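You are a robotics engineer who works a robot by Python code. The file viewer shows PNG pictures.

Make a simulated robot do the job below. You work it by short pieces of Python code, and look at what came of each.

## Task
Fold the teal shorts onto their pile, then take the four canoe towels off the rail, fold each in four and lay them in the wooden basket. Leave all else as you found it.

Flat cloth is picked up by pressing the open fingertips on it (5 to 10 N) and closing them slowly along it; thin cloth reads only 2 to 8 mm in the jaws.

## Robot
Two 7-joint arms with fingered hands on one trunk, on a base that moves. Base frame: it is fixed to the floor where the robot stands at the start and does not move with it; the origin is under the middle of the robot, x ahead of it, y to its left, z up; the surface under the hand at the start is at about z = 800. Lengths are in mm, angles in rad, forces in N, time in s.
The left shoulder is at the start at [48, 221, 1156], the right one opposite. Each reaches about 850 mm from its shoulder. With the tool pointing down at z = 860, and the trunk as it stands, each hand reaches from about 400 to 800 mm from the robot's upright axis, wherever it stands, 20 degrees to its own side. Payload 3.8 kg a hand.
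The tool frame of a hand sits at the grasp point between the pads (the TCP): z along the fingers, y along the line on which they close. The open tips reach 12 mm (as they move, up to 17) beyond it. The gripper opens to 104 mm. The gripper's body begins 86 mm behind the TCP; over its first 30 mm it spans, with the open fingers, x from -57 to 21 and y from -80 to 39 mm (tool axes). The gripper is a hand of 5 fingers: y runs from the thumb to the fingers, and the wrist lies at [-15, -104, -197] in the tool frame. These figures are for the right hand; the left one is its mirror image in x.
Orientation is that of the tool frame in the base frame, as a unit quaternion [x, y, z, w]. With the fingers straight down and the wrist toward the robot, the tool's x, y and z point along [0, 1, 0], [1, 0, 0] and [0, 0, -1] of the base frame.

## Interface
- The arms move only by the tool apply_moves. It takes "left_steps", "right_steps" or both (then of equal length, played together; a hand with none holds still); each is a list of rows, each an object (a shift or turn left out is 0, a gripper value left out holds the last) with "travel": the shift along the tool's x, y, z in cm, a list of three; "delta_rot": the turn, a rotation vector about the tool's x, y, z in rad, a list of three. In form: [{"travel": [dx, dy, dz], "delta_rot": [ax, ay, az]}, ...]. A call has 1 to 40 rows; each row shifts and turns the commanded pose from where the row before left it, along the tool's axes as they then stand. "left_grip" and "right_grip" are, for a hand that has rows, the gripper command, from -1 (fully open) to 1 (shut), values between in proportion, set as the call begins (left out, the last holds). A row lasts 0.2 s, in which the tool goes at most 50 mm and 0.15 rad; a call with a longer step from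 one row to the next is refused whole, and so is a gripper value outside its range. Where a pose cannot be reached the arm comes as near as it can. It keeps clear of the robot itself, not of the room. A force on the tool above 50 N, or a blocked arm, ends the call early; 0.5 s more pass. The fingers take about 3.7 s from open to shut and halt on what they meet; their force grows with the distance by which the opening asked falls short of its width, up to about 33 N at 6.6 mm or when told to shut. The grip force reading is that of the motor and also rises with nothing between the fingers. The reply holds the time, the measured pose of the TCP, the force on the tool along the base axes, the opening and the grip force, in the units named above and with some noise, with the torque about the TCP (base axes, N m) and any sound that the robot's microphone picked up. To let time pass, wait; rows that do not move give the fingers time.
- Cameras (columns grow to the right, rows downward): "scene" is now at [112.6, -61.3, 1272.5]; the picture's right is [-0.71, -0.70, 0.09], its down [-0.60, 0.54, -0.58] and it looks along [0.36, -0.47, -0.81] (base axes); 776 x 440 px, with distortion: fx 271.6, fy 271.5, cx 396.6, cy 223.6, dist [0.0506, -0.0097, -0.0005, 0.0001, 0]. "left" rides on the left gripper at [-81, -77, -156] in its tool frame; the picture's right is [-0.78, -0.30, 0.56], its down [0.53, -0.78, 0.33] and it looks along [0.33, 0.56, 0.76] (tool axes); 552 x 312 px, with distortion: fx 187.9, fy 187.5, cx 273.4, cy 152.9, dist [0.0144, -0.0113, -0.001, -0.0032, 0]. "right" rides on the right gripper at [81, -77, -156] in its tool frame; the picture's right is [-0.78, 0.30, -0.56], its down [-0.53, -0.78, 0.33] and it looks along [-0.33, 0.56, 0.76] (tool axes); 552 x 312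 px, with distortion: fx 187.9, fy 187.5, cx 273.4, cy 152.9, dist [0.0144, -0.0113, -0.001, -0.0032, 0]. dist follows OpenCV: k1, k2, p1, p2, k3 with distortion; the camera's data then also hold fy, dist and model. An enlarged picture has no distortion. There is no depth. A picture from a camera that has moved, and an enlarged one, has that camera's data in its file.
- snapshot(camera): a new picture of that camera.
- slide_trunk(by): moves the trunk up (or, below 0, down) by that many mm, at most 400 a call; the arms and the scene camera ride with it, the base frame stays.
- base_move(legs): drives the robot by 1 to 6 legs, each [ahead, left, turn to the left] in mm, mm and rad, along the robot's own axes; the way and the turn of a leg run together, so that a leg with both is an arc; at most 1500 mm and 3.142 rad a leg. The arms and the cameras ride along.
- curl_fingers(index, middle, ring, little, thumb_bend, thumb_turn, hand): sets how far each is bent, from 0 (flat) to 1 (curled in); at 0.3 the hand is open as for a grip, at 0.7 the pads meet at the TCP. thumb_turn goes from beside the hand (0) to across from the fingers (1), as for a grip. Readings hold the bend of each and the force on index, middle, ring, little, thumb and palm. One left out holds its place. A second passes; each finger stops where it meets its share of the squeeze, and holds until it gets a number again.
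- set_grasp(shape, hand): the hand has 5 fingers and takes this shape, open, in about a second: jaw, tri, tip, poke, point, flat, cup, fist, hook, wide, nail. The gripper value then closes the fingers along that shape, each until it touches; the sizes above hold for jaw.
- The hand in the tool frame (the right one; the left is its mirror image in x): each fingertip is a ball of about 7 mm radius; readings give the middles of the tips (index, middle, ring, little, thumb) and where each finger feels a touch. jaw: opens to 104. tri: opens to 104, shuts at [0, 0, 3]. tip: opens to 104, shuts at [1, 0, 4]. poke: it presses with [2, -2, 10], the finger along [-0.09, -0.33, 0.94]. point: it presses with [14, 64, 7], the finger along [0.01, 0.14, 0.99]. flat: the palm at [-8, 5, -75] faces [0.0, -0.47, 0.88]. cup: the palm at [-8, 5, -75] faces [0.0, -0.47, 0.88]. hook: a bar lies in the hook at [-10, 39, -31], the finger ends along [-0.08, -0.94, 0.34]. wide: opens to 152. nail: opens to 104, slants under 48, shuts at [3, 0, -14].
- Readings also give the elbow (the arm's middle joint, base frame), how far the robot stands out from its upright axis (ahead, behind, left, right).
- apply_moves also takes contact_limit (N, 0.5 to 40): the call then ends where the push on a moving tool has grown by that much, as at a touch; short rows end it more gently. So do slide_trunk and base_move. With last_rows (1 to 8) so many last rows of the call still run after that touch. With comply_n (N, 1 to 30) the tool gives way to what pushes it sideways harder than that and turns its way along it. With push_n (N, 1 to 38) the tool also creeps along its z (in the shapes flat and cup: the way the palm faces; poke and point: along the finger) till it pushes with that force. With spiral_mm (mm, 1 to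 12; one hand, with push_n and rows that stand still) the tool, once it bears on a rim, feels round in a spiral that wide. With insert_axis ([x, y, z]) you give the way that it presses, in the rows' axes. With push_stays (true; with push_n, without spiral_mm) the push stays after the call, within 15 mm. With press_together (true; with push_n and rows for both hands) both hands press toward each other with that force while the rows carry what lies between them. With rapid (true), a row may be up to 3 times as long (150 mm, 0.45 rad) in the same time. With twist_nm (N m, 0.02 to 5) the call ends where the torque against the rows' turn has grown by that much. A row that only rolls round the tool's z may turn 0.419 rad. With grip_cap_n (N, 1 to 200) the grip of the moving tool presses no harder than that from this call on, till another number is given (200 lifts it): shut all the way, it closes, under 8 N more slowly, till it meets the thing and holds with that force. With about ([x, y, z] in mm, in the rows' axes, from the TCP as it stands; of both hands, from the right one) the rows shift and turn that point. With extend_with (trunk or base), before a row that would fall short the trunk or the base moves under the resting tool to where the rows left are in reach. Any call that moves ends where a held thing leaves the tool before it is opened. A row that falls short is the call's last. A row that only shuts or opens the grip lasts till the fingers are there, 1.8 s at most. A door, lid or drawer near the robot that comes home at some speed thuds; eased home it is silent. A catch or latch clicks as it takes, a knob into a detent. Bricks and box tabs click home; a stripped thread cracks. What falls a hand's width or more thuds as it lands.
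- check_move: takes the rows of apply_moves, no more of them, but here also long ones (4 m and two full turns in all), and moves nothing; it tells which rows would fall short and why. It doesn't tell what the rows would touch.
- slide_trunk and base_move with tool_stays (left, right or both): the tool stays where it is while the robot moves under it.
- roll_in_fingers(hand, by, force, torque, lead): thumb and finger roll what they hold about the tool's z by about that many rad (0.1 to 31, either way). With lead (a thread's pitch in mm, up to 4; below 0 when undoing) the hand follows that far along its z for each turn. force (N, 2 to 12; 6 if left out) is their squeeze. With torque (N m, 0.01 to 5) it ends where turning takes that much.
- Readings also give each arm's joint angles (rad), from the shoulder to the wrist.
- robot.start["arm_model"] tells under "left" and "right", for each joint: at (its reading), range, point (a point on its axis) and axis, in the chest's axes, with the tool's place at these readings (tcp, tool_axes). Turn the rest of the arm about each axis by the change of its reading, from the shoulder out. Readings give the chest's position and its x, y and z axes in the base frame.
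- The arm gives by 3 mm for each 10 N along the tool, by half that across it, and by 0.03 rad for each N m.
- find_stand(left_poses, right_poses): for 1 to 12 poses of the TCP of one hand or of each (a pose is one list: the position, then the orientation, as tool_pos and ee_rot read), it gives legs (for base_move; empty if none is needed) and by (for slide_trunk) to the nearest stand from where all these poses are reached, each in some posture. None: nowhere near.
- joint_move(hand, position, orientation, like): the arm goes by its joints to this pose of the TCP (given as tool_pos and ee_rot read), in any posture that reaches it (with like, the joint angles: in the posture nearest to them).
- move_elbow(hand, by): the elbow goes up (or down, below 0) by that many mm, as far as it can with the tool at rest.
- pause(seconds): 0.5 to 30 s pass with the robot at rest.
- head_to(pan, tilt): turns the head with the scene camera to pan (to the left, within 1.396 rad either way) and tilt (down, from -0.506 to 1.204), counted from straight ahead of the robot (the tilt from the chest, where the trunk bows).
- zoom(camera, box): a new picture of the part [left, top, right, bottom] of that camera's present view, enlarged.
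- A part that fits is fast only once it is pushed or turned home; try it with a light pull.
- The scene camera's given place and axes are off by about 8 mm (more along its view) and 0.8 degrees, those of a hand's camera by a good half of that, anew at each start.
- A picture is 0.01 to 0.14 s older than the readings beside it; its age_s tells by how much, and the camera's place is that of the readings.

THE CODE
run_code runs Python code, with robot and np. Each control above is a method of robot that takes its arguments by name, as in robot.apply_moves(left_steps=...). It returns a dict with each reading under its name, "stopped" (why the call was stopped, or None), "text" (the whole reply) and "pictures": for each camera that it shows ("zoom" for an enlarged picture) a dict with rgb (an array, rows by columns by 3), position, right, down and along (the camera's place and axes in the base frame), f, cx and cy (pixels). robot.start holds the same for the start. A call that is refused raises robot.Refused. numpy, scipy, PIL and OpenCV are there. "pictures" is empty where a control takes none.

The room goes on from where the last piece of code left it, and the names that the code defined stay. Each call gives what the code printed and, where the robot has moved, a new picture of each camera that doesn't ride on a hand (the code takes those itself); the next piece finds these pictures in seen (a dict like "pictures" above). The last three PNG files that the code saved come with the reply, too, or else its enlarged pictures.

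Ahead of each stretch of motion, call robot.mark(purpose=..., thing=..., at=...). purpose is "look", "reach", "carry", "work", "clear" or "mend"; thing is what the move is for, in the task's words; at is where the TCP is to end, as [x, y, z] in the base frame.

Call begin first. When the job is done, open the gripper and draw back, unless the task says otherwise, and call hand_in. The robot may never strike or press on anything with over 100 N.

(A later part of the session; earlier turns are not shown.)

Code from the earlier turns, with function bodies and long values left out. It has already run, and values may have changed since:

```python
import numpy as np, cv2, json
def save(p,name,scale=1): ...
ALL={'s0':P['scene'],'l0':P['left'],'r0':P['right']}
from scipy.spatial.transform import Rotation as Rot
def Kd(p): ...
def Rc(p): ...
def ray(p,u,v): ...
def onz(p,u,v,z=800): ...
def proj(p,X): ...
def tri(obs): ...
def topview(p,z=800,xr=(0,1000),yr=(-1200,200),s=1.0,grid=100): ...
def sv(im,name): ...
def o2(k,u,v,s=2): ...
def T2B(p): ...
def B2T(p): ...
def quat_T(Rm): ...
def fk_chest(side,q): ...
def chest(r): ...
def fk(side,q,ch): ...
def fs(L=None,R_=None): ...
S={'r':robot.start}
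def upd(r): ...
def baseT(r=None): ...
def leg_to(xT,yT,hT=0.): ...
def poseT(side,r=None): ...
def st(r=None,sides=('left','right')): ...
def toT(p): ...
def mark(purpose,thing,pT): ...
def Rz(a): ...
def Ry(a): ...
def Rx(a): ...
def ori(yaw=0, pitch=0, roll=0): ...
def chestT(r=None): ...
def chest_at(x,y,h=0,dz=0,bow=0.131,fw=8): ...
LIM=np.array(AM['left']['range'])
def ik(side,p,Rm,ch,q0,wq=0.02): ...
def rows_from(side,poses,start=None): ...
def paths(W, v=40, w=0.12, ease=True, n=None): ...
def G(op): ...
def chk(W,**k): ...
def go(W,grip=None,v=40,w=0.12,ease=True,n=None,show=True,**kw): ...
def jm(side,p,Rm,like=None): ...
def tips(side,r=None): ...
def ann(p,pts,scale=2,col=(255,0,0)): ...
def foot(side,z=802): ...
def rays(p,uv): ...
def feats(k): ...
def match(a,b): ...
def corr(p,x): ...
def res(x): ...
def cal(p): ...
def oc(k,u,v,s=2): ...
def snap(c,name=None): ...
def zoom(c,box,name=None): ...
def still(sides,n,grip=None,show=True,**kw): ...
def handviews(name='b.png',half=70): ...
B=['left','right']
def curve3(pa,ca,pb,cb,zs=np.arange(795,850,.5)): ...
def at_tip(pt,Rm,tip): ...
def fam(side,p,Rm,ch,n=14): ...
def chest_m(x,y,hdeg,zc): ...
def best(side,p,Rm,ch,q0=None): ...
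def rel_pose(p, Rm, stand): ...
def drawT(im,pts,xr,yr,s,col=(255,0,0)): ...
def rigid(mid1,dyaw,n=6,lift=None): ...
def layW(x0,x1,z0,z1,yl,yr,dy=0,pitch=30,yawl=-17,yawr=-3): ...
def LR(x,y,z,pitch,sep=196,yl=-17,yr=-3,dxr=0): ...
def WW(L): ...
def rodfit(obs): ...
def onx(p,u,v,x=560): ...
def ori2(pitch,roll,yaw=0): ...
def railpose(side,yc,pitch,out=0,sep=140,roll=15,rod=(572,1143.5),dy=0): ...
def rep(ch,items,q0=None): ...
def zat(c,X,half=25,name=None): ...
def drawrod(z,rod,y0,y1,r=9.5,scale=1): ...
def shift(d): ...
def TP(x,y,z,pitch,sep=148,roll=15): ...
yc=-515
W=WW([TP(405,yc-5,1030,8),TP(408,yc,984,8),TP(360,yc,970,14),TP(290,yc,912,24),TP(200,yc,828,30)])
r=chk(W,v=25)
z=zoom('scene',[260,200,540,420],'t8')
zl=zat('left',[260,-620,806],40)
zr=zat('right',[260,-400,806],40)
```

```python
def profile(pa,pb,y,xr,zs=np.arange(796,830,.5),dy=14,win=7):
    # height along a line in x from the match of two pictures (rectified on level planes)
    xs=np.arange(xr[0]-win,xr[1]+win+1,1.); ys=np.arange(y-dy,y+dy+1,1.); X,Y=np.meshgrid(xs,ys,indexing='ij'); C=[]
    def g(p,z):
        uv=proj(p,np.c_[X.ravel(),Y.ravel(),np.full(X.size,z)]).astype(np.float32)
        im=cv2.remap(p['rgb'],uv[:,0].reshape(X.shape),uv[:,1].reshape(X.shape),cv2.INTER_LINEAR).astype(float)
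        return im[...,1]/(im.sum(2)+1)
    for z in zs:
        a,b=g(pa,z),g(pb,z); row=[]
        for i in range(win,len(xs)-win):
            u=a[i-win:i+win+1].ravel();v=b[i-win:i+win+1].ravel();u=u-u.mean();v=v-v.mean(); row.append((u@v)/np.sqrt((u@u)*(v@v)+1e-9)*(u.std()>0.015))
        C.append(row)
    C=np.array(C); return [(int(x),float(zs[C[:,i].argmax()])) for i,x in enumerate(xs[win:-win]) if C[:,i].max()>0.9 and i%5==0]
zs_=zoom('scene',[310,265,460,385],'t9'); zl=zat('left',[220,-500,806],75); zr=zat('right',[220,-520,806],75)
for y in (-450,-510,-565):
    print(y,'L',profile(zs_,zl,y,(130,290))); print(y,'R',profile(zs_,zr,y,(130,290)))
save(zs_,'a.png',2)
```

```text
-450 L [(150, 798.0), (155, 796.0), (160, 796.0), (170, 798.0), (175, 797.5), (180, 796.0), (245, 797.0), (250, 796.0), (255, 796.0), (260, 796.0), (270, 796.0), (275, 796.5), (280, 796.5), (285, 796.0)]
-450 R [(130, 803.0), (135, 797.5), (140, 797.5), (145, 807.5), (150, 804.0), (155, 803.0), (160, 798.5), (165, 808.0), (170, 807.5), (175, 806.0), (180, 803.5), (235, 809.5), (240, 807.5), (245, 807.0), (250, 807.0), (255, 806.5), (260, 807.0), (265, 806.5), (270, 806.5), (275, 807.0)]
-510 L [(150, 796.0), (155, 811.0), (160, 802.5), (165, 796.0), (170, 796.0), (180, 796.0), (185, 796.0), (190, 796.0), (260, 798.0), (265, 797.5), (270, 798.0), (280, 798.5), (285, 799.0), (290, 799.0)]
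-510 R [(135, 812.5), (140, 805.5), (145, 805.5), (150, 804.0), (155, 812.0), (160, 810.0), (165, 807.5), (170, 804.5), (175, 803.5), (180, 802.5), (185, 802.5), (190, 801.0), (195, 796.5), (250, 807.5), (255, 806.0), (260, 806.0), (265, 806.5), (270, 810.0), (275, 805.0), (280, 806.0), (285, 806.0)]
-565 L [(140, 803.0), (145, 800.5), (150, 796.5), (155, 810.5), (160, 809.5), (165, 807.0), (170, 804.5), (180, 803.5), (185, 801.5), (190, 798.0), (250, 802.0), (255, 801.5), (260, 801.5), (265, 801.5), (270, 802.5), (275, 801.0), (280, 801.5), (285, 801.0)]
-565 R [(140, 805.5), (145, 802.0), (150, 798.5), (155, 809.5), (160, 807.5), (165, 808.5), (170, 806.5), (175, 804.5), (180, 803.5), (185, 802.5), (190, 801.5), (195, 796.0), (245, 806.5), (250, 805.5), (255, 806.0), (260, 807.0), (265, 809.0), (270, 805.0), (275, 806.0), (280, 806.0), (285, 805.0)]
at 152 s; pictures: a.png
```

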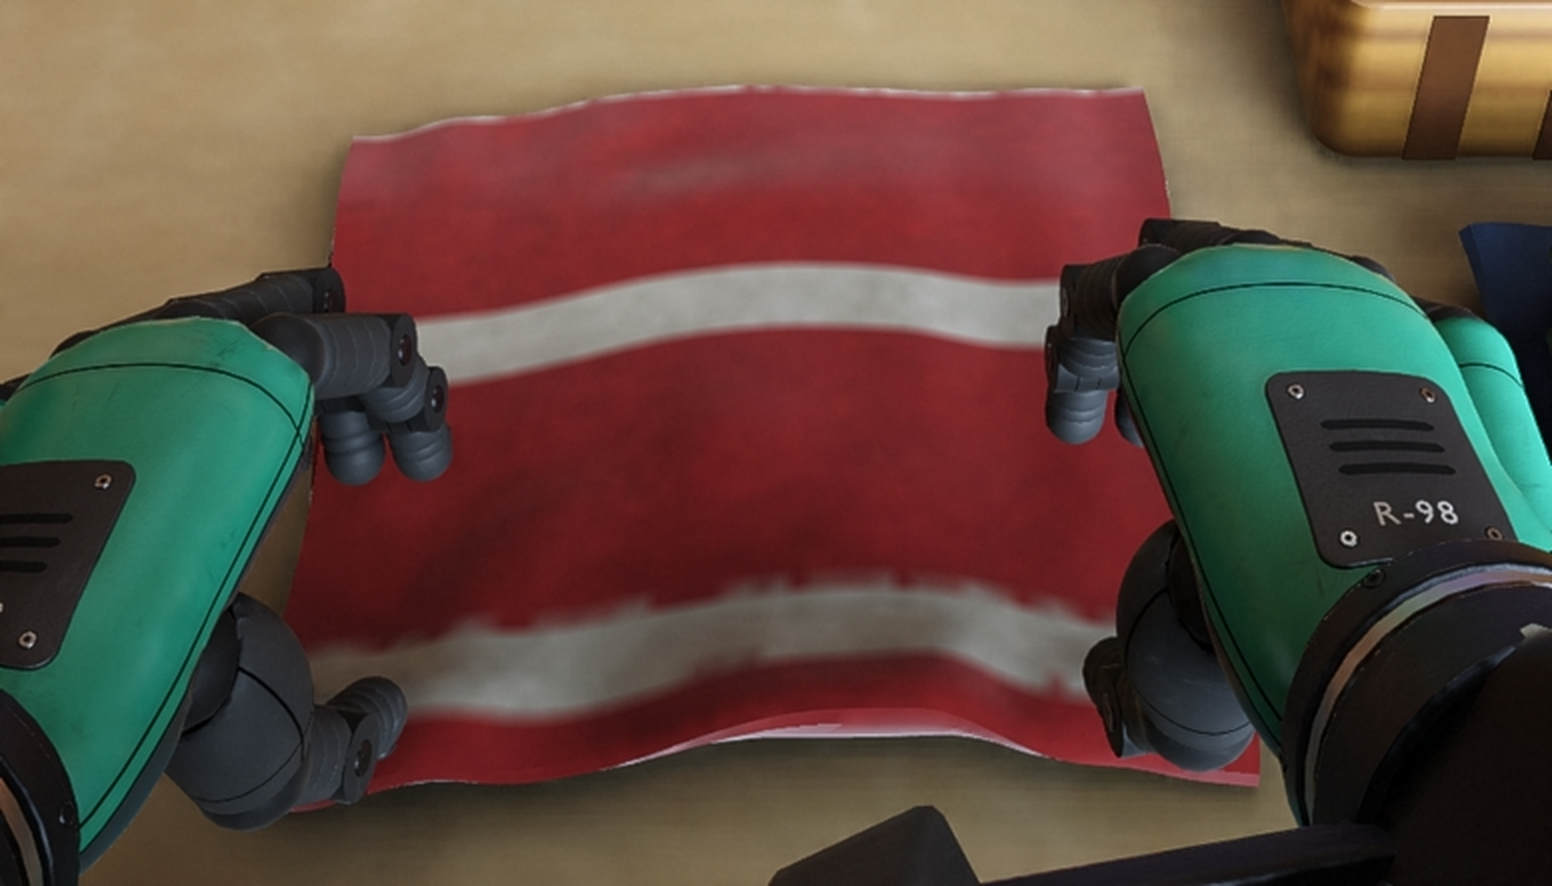

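```python
def finger_pose(side,x,y,zb,Rm):
    t=np.array(S['r'][side+'_fingertips'])@Rm.T; low=t[:3,2].min(); c=t[1]*0.5+t[2]*0.5
    return np.array([x-c[0],y-c[1],zb+7-low]),Rm
def FP(x,zb,yc=-512,half=68,pitch=-15,roll=18,dxl=-6): return finger_pose('left',x+dxl,yc+half,zb,ori2(pitch,-roll)),finger_pose('right',x,yc-half,zb,ori2(pitch,roll))
W=WW([FP(190,830),FP(186,807),FP(164,807)])
print(W['left'][1][0],W['right'][1][0])
r=chk(W,v=15)
if r['text'].startswith('every'):
    mark('mend','red canoe towel',[130,-512,825])
    go(WW([FP(190,828),FP(186,807)]),v=20)
    print(tips('left')[:,2]-7,tips('right')[:,2]-7)
    go(WW([FP(164,807)]),v=8,show=False)
    handviews('b.png',120)
    z=zoom('scene',[310,265,460,385],'t10'); save(z,'a.png',2)
```

```text
[ 155.49 -461.2   829.41] [ 161.62 -562.64  830.15]
10 rows: every row is in reach
left fingertips at the last pose, as now bent (base frame): [[363.0, -506.0, 821.0], [365.0, -490.0, 816.0], [370.0, -474.0, 814.0], [376.0, -457.0, 821.0], [312.0, -488.0, 834.0]]
right fingertips at the last pose, as now bent (base frame): [[348.0, -593.0, 822.0], [343.0, -608.0, 817.0], [340.0, -625.0, 816.0], [339.0, -644.0, 821.0], [295.0, -586.0, 835.0]]
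t 154.1 stopped: None | base [-258.544, -530.909, -0.004] chest [-248.69 -529.11 1152.1 ] bow 0.142 travel [-225.0, 232.0] out [490.0, 390.0, 510.0, 360.0]
  left [ 155.58 -460.74  829.6 ] y [0.97, -0.0, -0.26] z [-0.24, -0.31, -0.92] F [-0.19 -0.05  0.3 ] open 41.0 gf 0.1 ff [0.0, 0.0, 0.0, 0.0, 0.1, 0.0]
     q [1.196, 0.944, -1.393, 2.182, 0.88, -1.171, 1.421] elbow [ -37.72  -89.18 1055.  ]
  right [ 161.91 -563.    831.  ] y [0.97, 0.0, -0.25] z [-0.24, 0.31, -0.92] F [ 0.36 -0.22  0.4 ] open 40.3 gf 0.1 ff [0.0, 0.1, 0.0, 0.1, 0.0, 0.0]
     q [0.398, 0.318, -0.538, 2.128, 0.389, -1.672, 0.866] elbow [-113.1  -826.81  879.9 ]
   left joints allow a turn about the tool's z of : [3.84, -1.92]
   right joints allow a turn about the tool's z of : [0.524, -3.84]
   stops so far : 1
[814.22 808.92 807.31 813.57 826.21] [815.31 810.58 808.08 814.87 828.65]
at 155 s; pictures: scene, b.png, a.png
```

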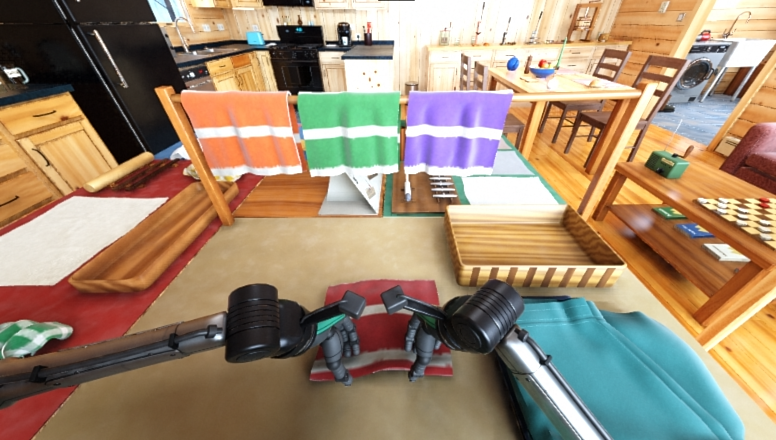

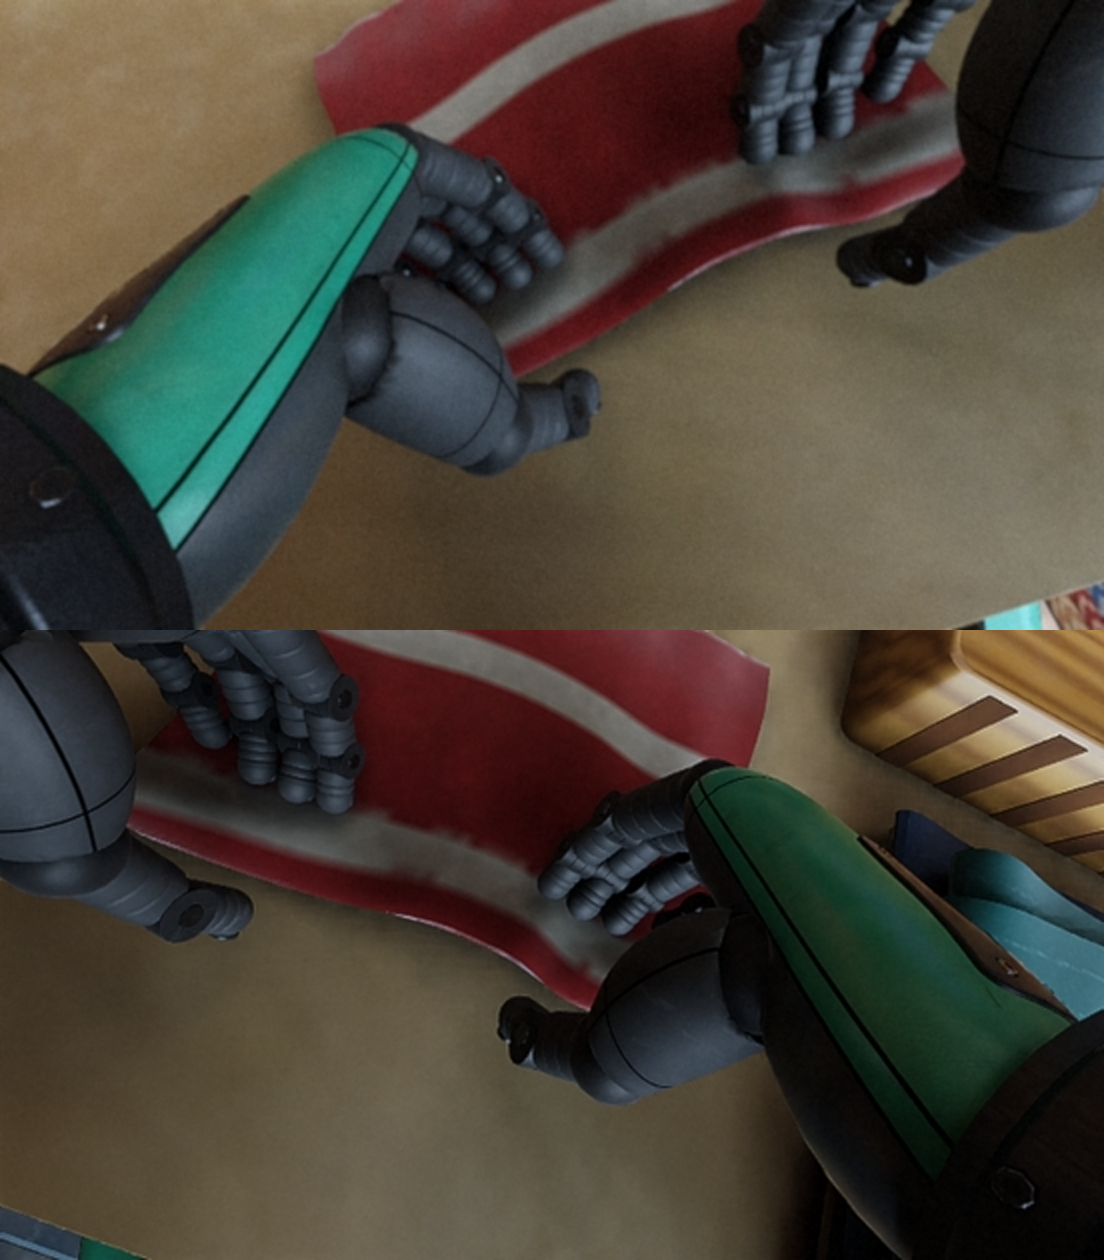

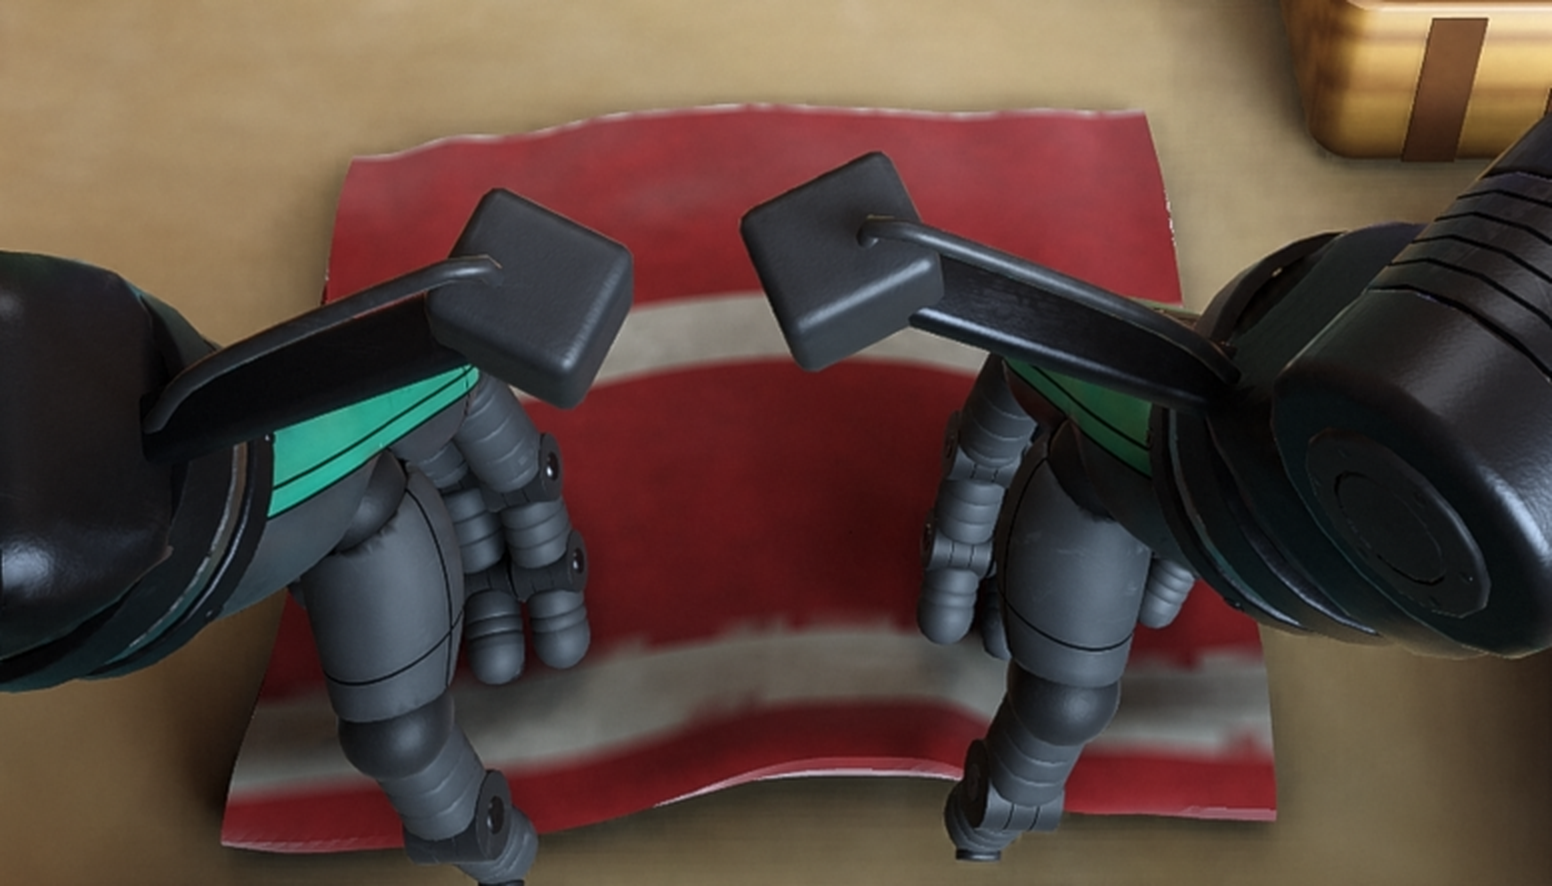

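```python
def predict(side,rows,q=None,ch=None,start=None):
    q=np.array(S['r'][side+'_joint angles']) if q is None else np.array(q); ch=ch or chestT(); p,Rm=fk(side,q,ch)[:2]; out=[]
    for r_ in rows:
        p=p+Rm@np.array(r_['travel'])*10; Rm=Rm@Rot.from_rotvec(r_['delta_rot']).as_matrix()
        for it in range(6):
            pp,RR,pts,ax=fk(side,q,ch)
            J=np.vstack([np.cross(ax,pp-pts).T/1000,ax.T*0.3]); e=np.r_[(p-pp)/1000,Rot.from_matrix(Rm@RR.T).as_rotvec()*0.3]
            q=np.clip(q+J.T@np.linalg.solve(J@J.T+1e-5*np.eye(6),e),LIM[:,0],LIM[:,1])
        out.append((q.copy(),fk(side,q,ch)[2]))
    return out
def clearance(pts):
    # least room between elbow/forearm and table, pile, basket
    m=1e3
    for t in np.linspace(0,1,8):
        c=pts[3]*(1-t)+pts[5]*t; rad=68 if t==0 else 45
        for lo,hi in (([0,-1090,0],[590,1200,801]),([0,-1030,0],[280,-700,865]),([318,-1030,0],[562,-675,866])):
            m=min(m,np.linalg.norm(c-np.clip(c,lo,hi))-rad)
    return m
def pre(W,**k):
    o=paths(W,**k)
    for s in o:
        P_=predict(s,o[s]); print(s,'end elbow',P_[-1][1][3].round(0),'min room %.0f'%min(clearance(a[1]) for a in P_),'min margin %.2f'%min(np.minimum(a[0]-LIM[:,0],LIM[:,1]-a[0]).min() for a in P_))
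W={'left':[([160,-450,860],ori2(-8,-12)),([311,-408,835],ori(-6))],'right':[([165,-572,860],ori2(-8,12)),([320,-602,835],ori(6))]}
pre(W,v=30); chk(W,v=30)
```

```text
left end elbow [   6. -125. 1070.] min room 187 min margin 0.24
right end elbow [ -28. -821.  928.] min room 0 min margin 0.28
8 rows: every row is in reach
left fingertips at the last pose, as now bent (base frame): [[548.0, -497.0, 831.0], [553.0, -481.0, 831.0], [559.0, -467.0, 835.0], [565.0, -453.0, 847.0], [498.0, -474.0, 832.0]]
right fingertips at the last pose, as now bent (base frame): [[516.0, -670.0, 831.0], [513.0, -687.0, 831.0], [512.0, -703.0, 835.0], [512.0, -719.0, 847.0], [460.0, -669.0, 832.0]]
at 155 s; pictures: scene
```

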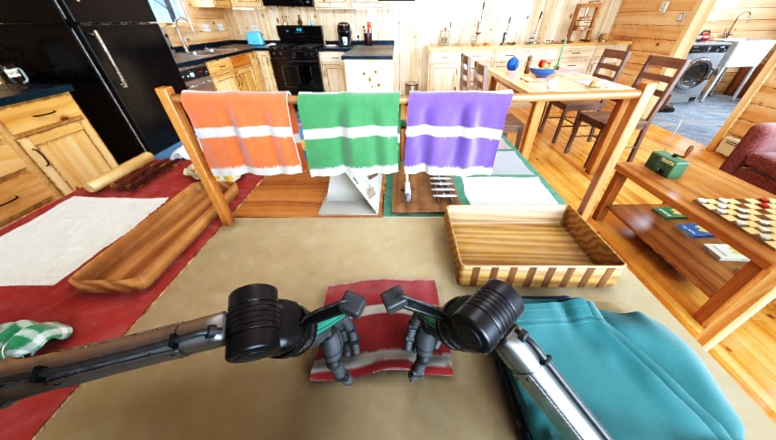

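```python
mark('mend','red canoe towel',[315,-505,835])
r=upd(robot.move_elbow(hand='right',by=140)); st(sides=['right'])
pre(W,v=30)
go(W,v=30,grip=G(17))
for s in B: print(S['r'][s+'_fingertips'])
def handtop(name='b.png',xr=None,yr=None,z=805,s=4,half=90):
    ims=[]
    for sd in B:
        c=poseT(sd)[0]; zz=zat(sd,[c[0],c[1],z],half); x_=xr or (c[0]-80,c[0]+80); y_=yr or (c[1]-100,c[1]+100)
        ims.append(drawT(topview(zz,z=z,xr=x_,yr=y_,s=s,grid=50),tips(sd),x_,y_,s,(0,255,255)))
    h=min(i.shape[0] for i in ims); sv(np.hstack([i[:h] for i in ims]),name)
handtop()
z=zoom('scene',[310,245,460,385],'t11'); save(z,'a.png',2)
```

```text
t 156.9 stopped: None | base [-258.544, -530.909, -0.004] chest [-248.75 -529.33 1151.1 ] bow 0.143 travel [-225.0, 232.0] out [470.0, 390.0, 510.0, 480.0]
  right [ 138.63 -562.71  830.  ] y [0.97, 0.0, -0.26] z [-0.25, 0.31, -0.92] F [ 0.44 -0.1   0.4 ] open 40.3 gf 0.0 ff [0.0, 0.0, 0.1, 0.1, 0.0, 0.0]
     q [1.028, 0.822, -1.244, 2.203, 0.778, -1.311, 1.447] elbow [ -33.28 -944.58 1013.9 ]
   stops so far : 1
left end elbow [   6. -125. 1068.] min room 186 min margin 0.24
right end elbow [  22. -894. 1037.] min room 89 min margin 0.30
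t 159.1 stopped: None | base [-258.544, -530.909, -0.004] chest [-248.92 -529.47 1151.5 ] bow 0.142 travel [-225.0, 232.0] out [640.0, 390.0, 480.0, 440.0]
  left [ 311.41 -407.84  834.8 ] y [0.99, -0.11, -0.0] z [-0.0, -0.01, -1.0] F [-0.17 -0.14  0.2 ] open 16.3 gf 0.0 ff [0.1, 0.1, 0.0, 0.1, 0.1, 0.0]
     q [1.34, 0.777, -1.442, 1.768, 0.745, -1.105, 1.033] elbow [   5.46 -123.93 1066.9 ]
  right [ 320.58 -603.62  835.  ] y [0.99, 0.1, 0.0] z [0.0, -0.0, -1.0] F [ 0.17 -0.27  0.1 ] open 18.6 gf 0.0 ff [0.0, 0.0, 0.0, 0.0, 0.1, 0.0]
     q [1.239, 0.607, -1.306, 1.681, 0.653, -1.216, 1.005] elbow [  21.75 -893.67 1036.  ]
   left joints allow a turn about the tool's z of : [2.269, -2.443]
   right joints allow a turn about the tool's z of : [2.094, -2.094]
   stops so far : 1
[[-5.6, 15.1, 3.8], [10.9, 14.4, 3.4], [27.2, 16.3, -0.4], [43.5, 18.3, -11.1], [-0.1, -15.3, 2.4]]
[[6.1, 15.2, 3.5], [-11.6, 15.8, 3.7], [-28.0, 15.4, 0.4], [-43.3, 19.1, -11.4], [-0.5, -17.6, 2.8]]
at 159 s; pictures: scene, b.png, a.png
```

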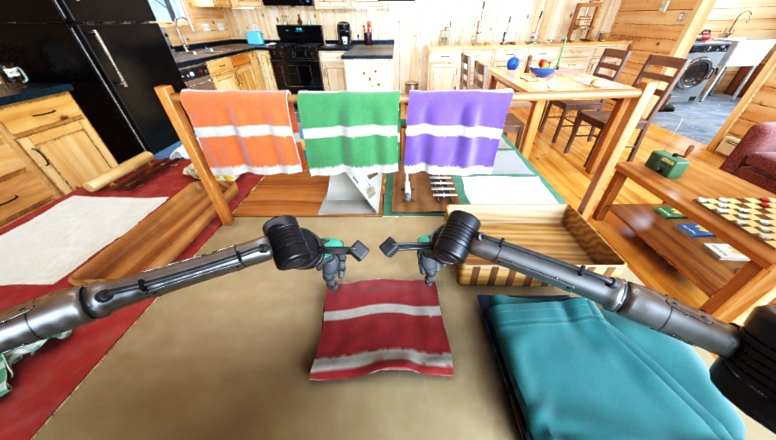

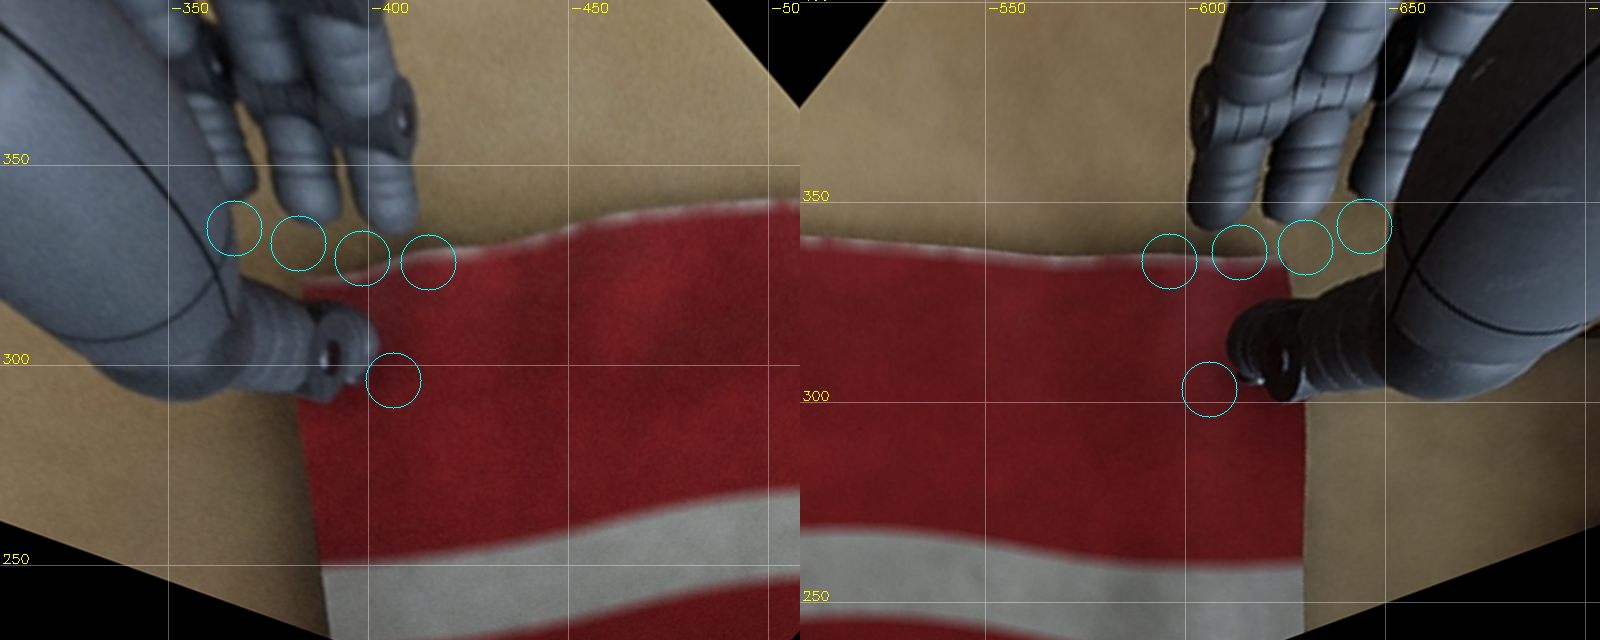

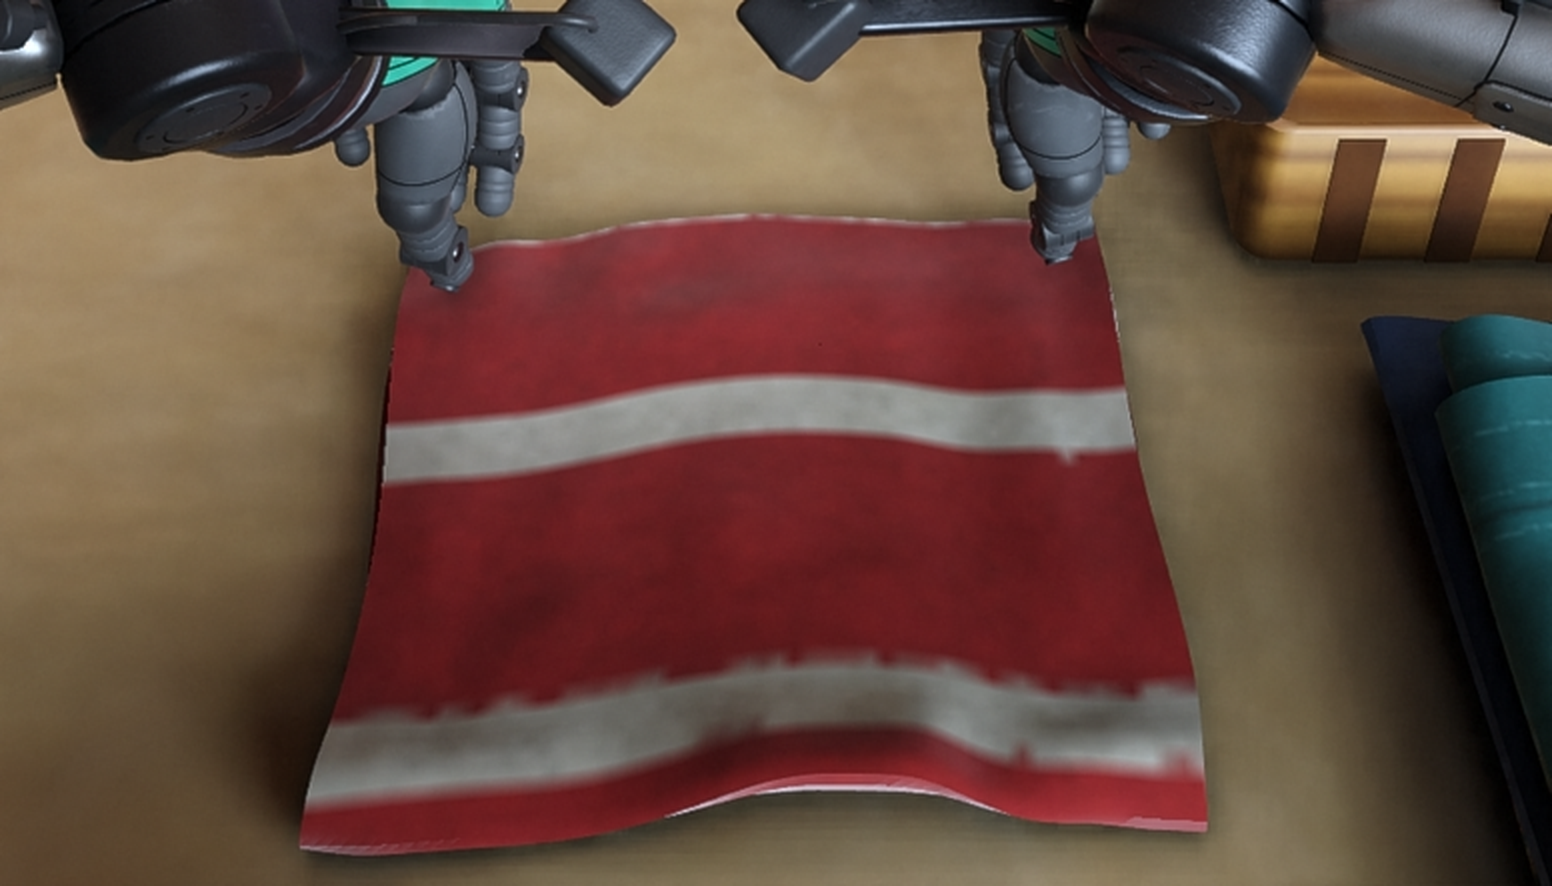

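```python
go({'left':[([309,-408,817],ori(-6))],'right':[([327,-603,817],ori(6))]},v=15,show=False)
r=still(B,7,push_n=6,show=False)
r=still(B,6,grip=1.0,push_n=6)
go({'left':[([303,-408,850],ori(-6))],'right':[([319,-603,850],ori(6))]},v=15,show=False)
handviews('b.png',80)
z=zoom('scene',[310,245,460,385]); save(z,'a.png',2)
```

```text
t 163.2 stopped: stopped in row 1 (right hand): the held thing left the tool; the commanded pose is now the measured one | base [-258.447, -530.887, -0.004] chest [-249.27 -528.84 1151.7 ] bow 0.142 travel [-224.0, 232.0] out [640.0, 390.0, 470.0, 430.0]
  left [ 309.53 -408.59  814.8 ] y [0.99, -0.11, -0.0] z [-0.0, 0.0, -1.0] F [0.8  0.09 3.  ] open 0.0 gf 3.4 ff [0.1, 0.1, 0.0, 0.0, 0.0, 0.0]
     q [1.306, 0.761, -1.452, 1.747, 0.698, -1.084, 1.049] elbow [   4.37 -128.5  1057.9 ]
  right [ 326.52 -600.89  809.6 ] y [0.99, 0.1, 0.0] z [0.0, 0.0, -1.0] F [ 0.11 -0.49  4.1 ] open 0.0 gf 0.0 ff [0.1, 0.1, 0.0, 0.1, 0.1, 0.0]
     q [1.203, 0.578, -1.318, 1.616, 0.614, -1.162, 1.007] elbow [  21.87 -885.42 1026.1 ]
   left joints allow a turn about the tool's z of : [2.269, -2.269]
   right joints allow a turn about the tool's z of : [1.92, -1.92]
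   stops so far : 1
   stopped in row 1 (right hand) : the held thing left the tool; the commanded pose is now the measured one
at 165 s; pictures: scene, b.png, a.png
```

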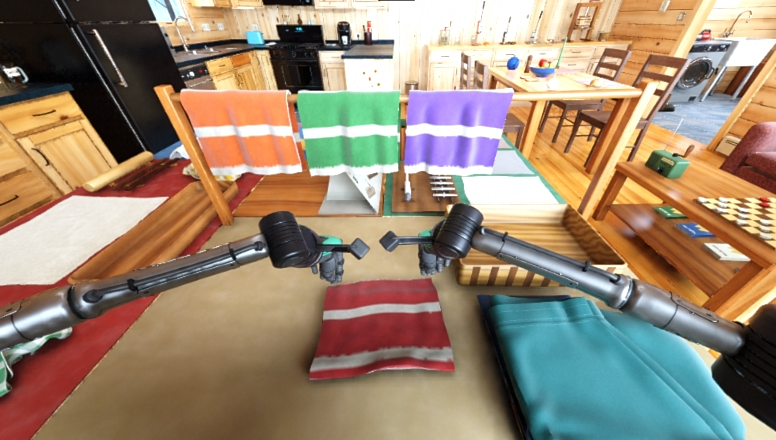

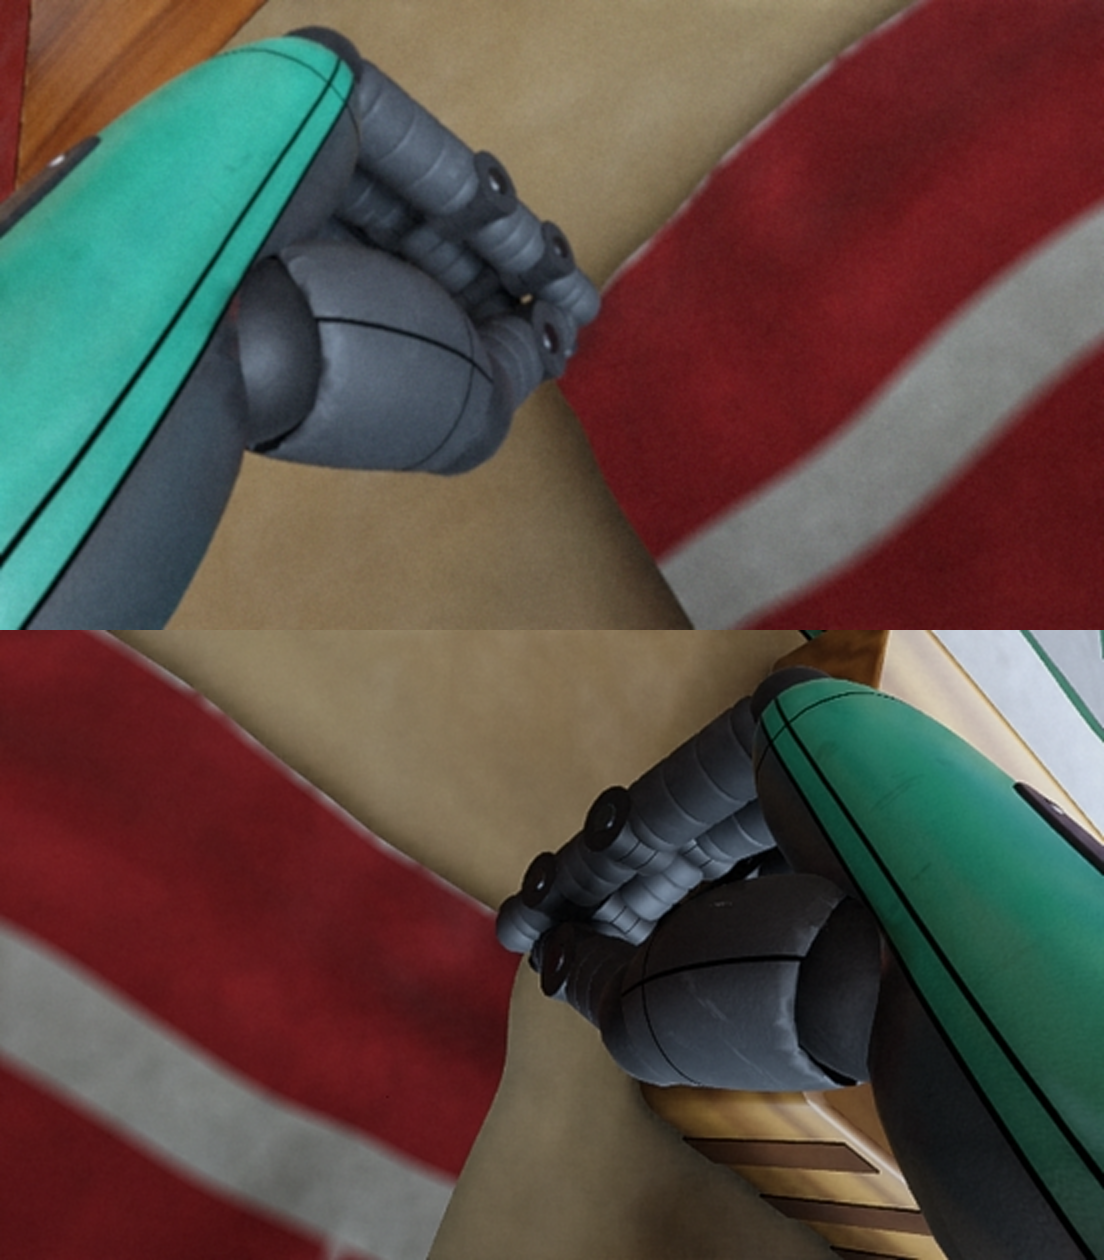

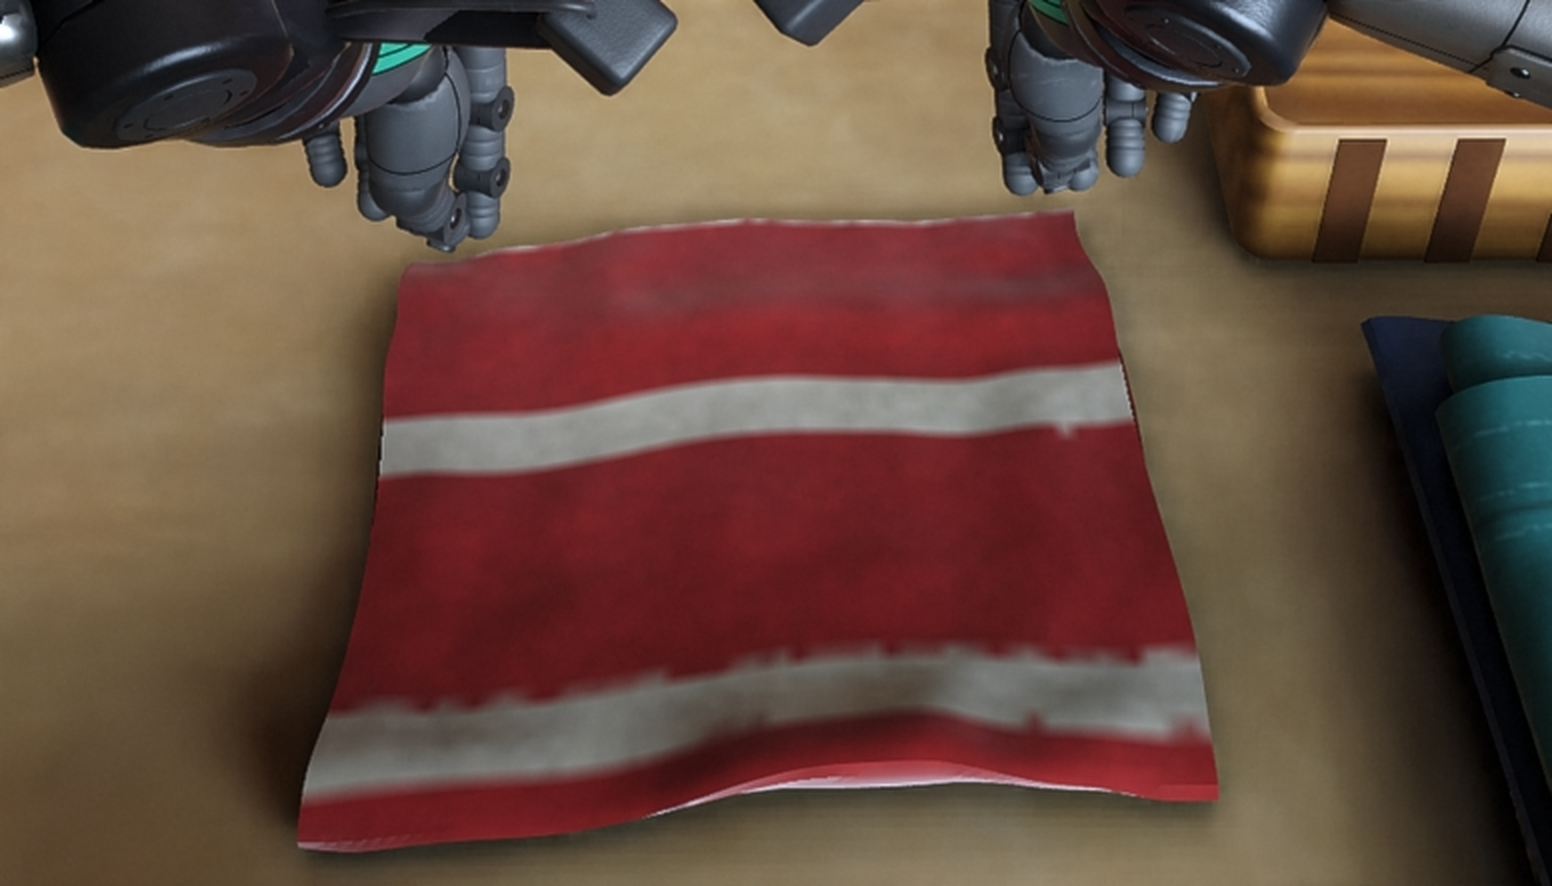

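```python
go({'left':[([295,-409,832],ori(-6))],'right':[([311,-598,832],ori(6))]},grip=G(40),n=5)
handtop()
```

```text
t 166.5 stopped: None | base [-258.447, -530.887, -0.004] chest [-248.65 -529.31 1151.8 ] bow 0.142 travel [-224.0, 232.0] out [640.0, 390.0, 480.0, 440.0]
  left [ 295.04 -409.83  831.9 ] y [0.99, -0.11, -0.0] z [-0.0, -0.01, -1.0] F [ 0.31 -0.03  0.3 ] open 38.4 gf 0.1 ff [0.1, 0.1, 0.0, 0.1, 0.1, 0.0]
     q [1.307, 0.801, -1.424, 1.833, 0.71, -1.131, 1.063] elbow [  -1.94 -118.68 1061.9 ]
  right [ 310.48 -597.78  831.7 ] y [0.99, 0.11, 0.0] z [0.0, -0.0, -1.0] F [ 0.05 -0.19 -0.2 ] open 38.8 gf 0.0 ff [0.0, 0.1, 0.1, 0.1, 0.1, 0.0]
     q [1.21, 0.606, -1.29, 1.712, 0.625, -1.234, 1.016] elbow [  18.67 -893.26 1029.9 ]
   left joints allow a turn about the tool's z of : [2.618, -2.793]
   right joints allow a turn about the tool's z of : [2.094, -2.269]
   stops so far : 1
at 166 s; pictures: scene, b.png
```

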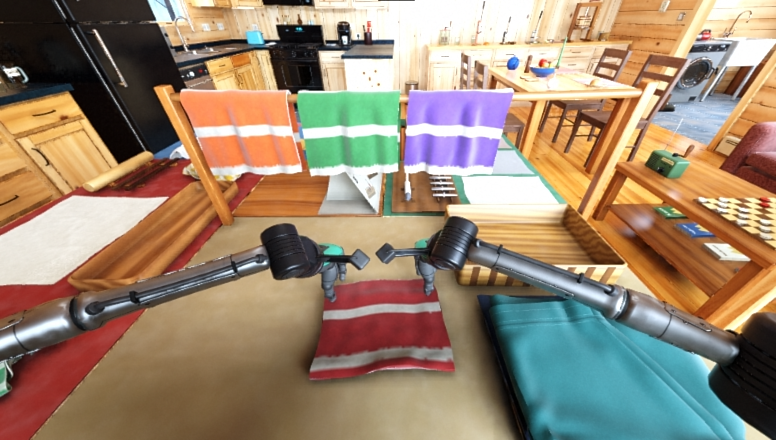

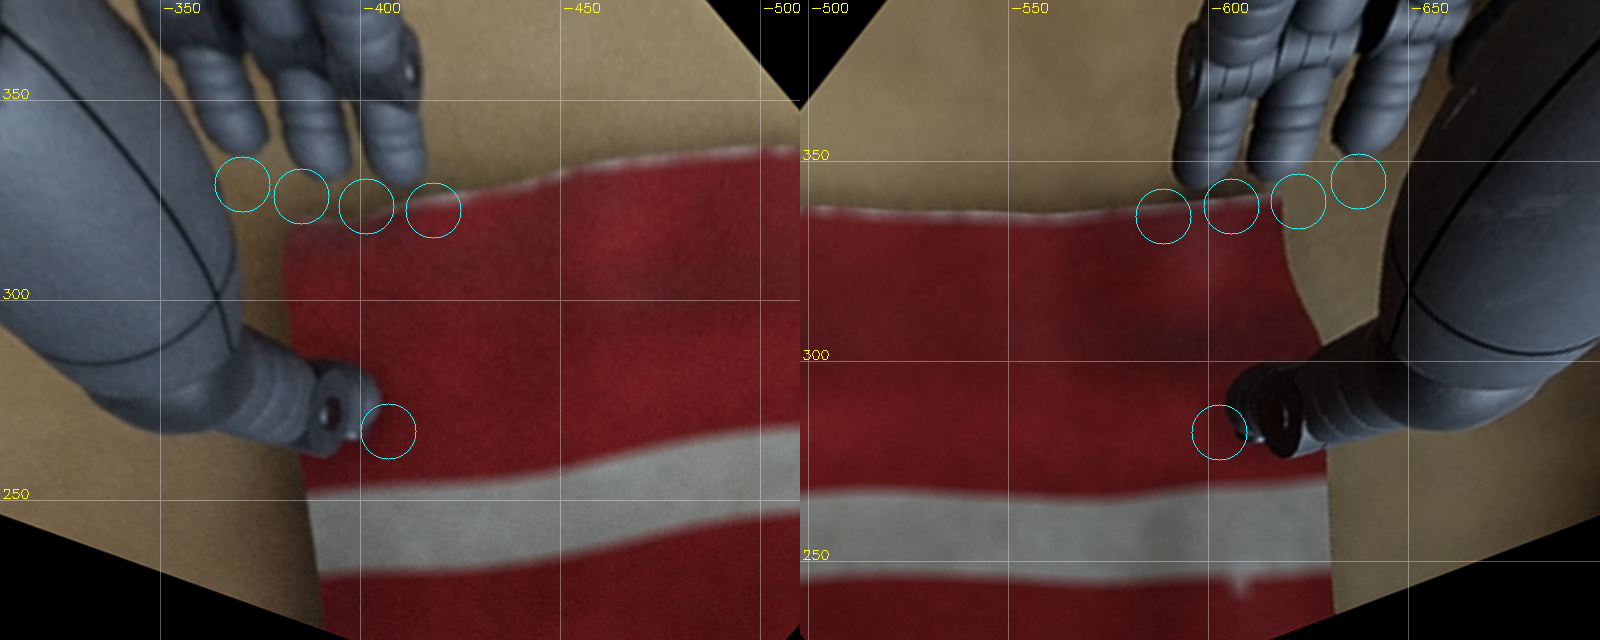

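```python
print(baseT(), poseT('left')[0], poseT('right')[0], chestT())
```

```text
[-258.45 -530.89   -0.  ] [ 295.04 -409.83  831.9 ] [ 310.48 -597.78  831.7 ] (array([-248.65, -529.31, 1151.8 ]), array([[ 0.99, -0.  ,  0.14],
       [ 0.  ,  1.  , -0.  ],
       [-0.14,  0.  ,  0.99]]))
at 166 s; pictures: none, as the robot has not moved
```

```python
p=snap('scene'); save(p,'a.png',1.6)
z=zoom('scene',[260,200,540,420],'w')
im=topview(z,z=805,xr=(50,450),yr=(-720,-300),s=2,grid=50)
for s in B: im=drawT(im,tips(s),(50,450),(-720,-300),2,(0,255,255))
sv(im,'c.png')
handtop('b.png')
print(tips('left').round(0),tips('right').round(0))
```

```text
[[ 322. -418.  828.]
 [ 323. -402.  827.]
 [ 326. -385.  831.]
 [ 329. -370.  843.]
 [ 267. -407.  829.]] [[ 336. -589.  827.]
 [ 339. -606.  828.]
 [ 340. -622.  832.]
 [ 345. -637.  844.]
 [ 282. -603.  829.]]
at 166 s; pictures: a.png, c.png, b.png
```

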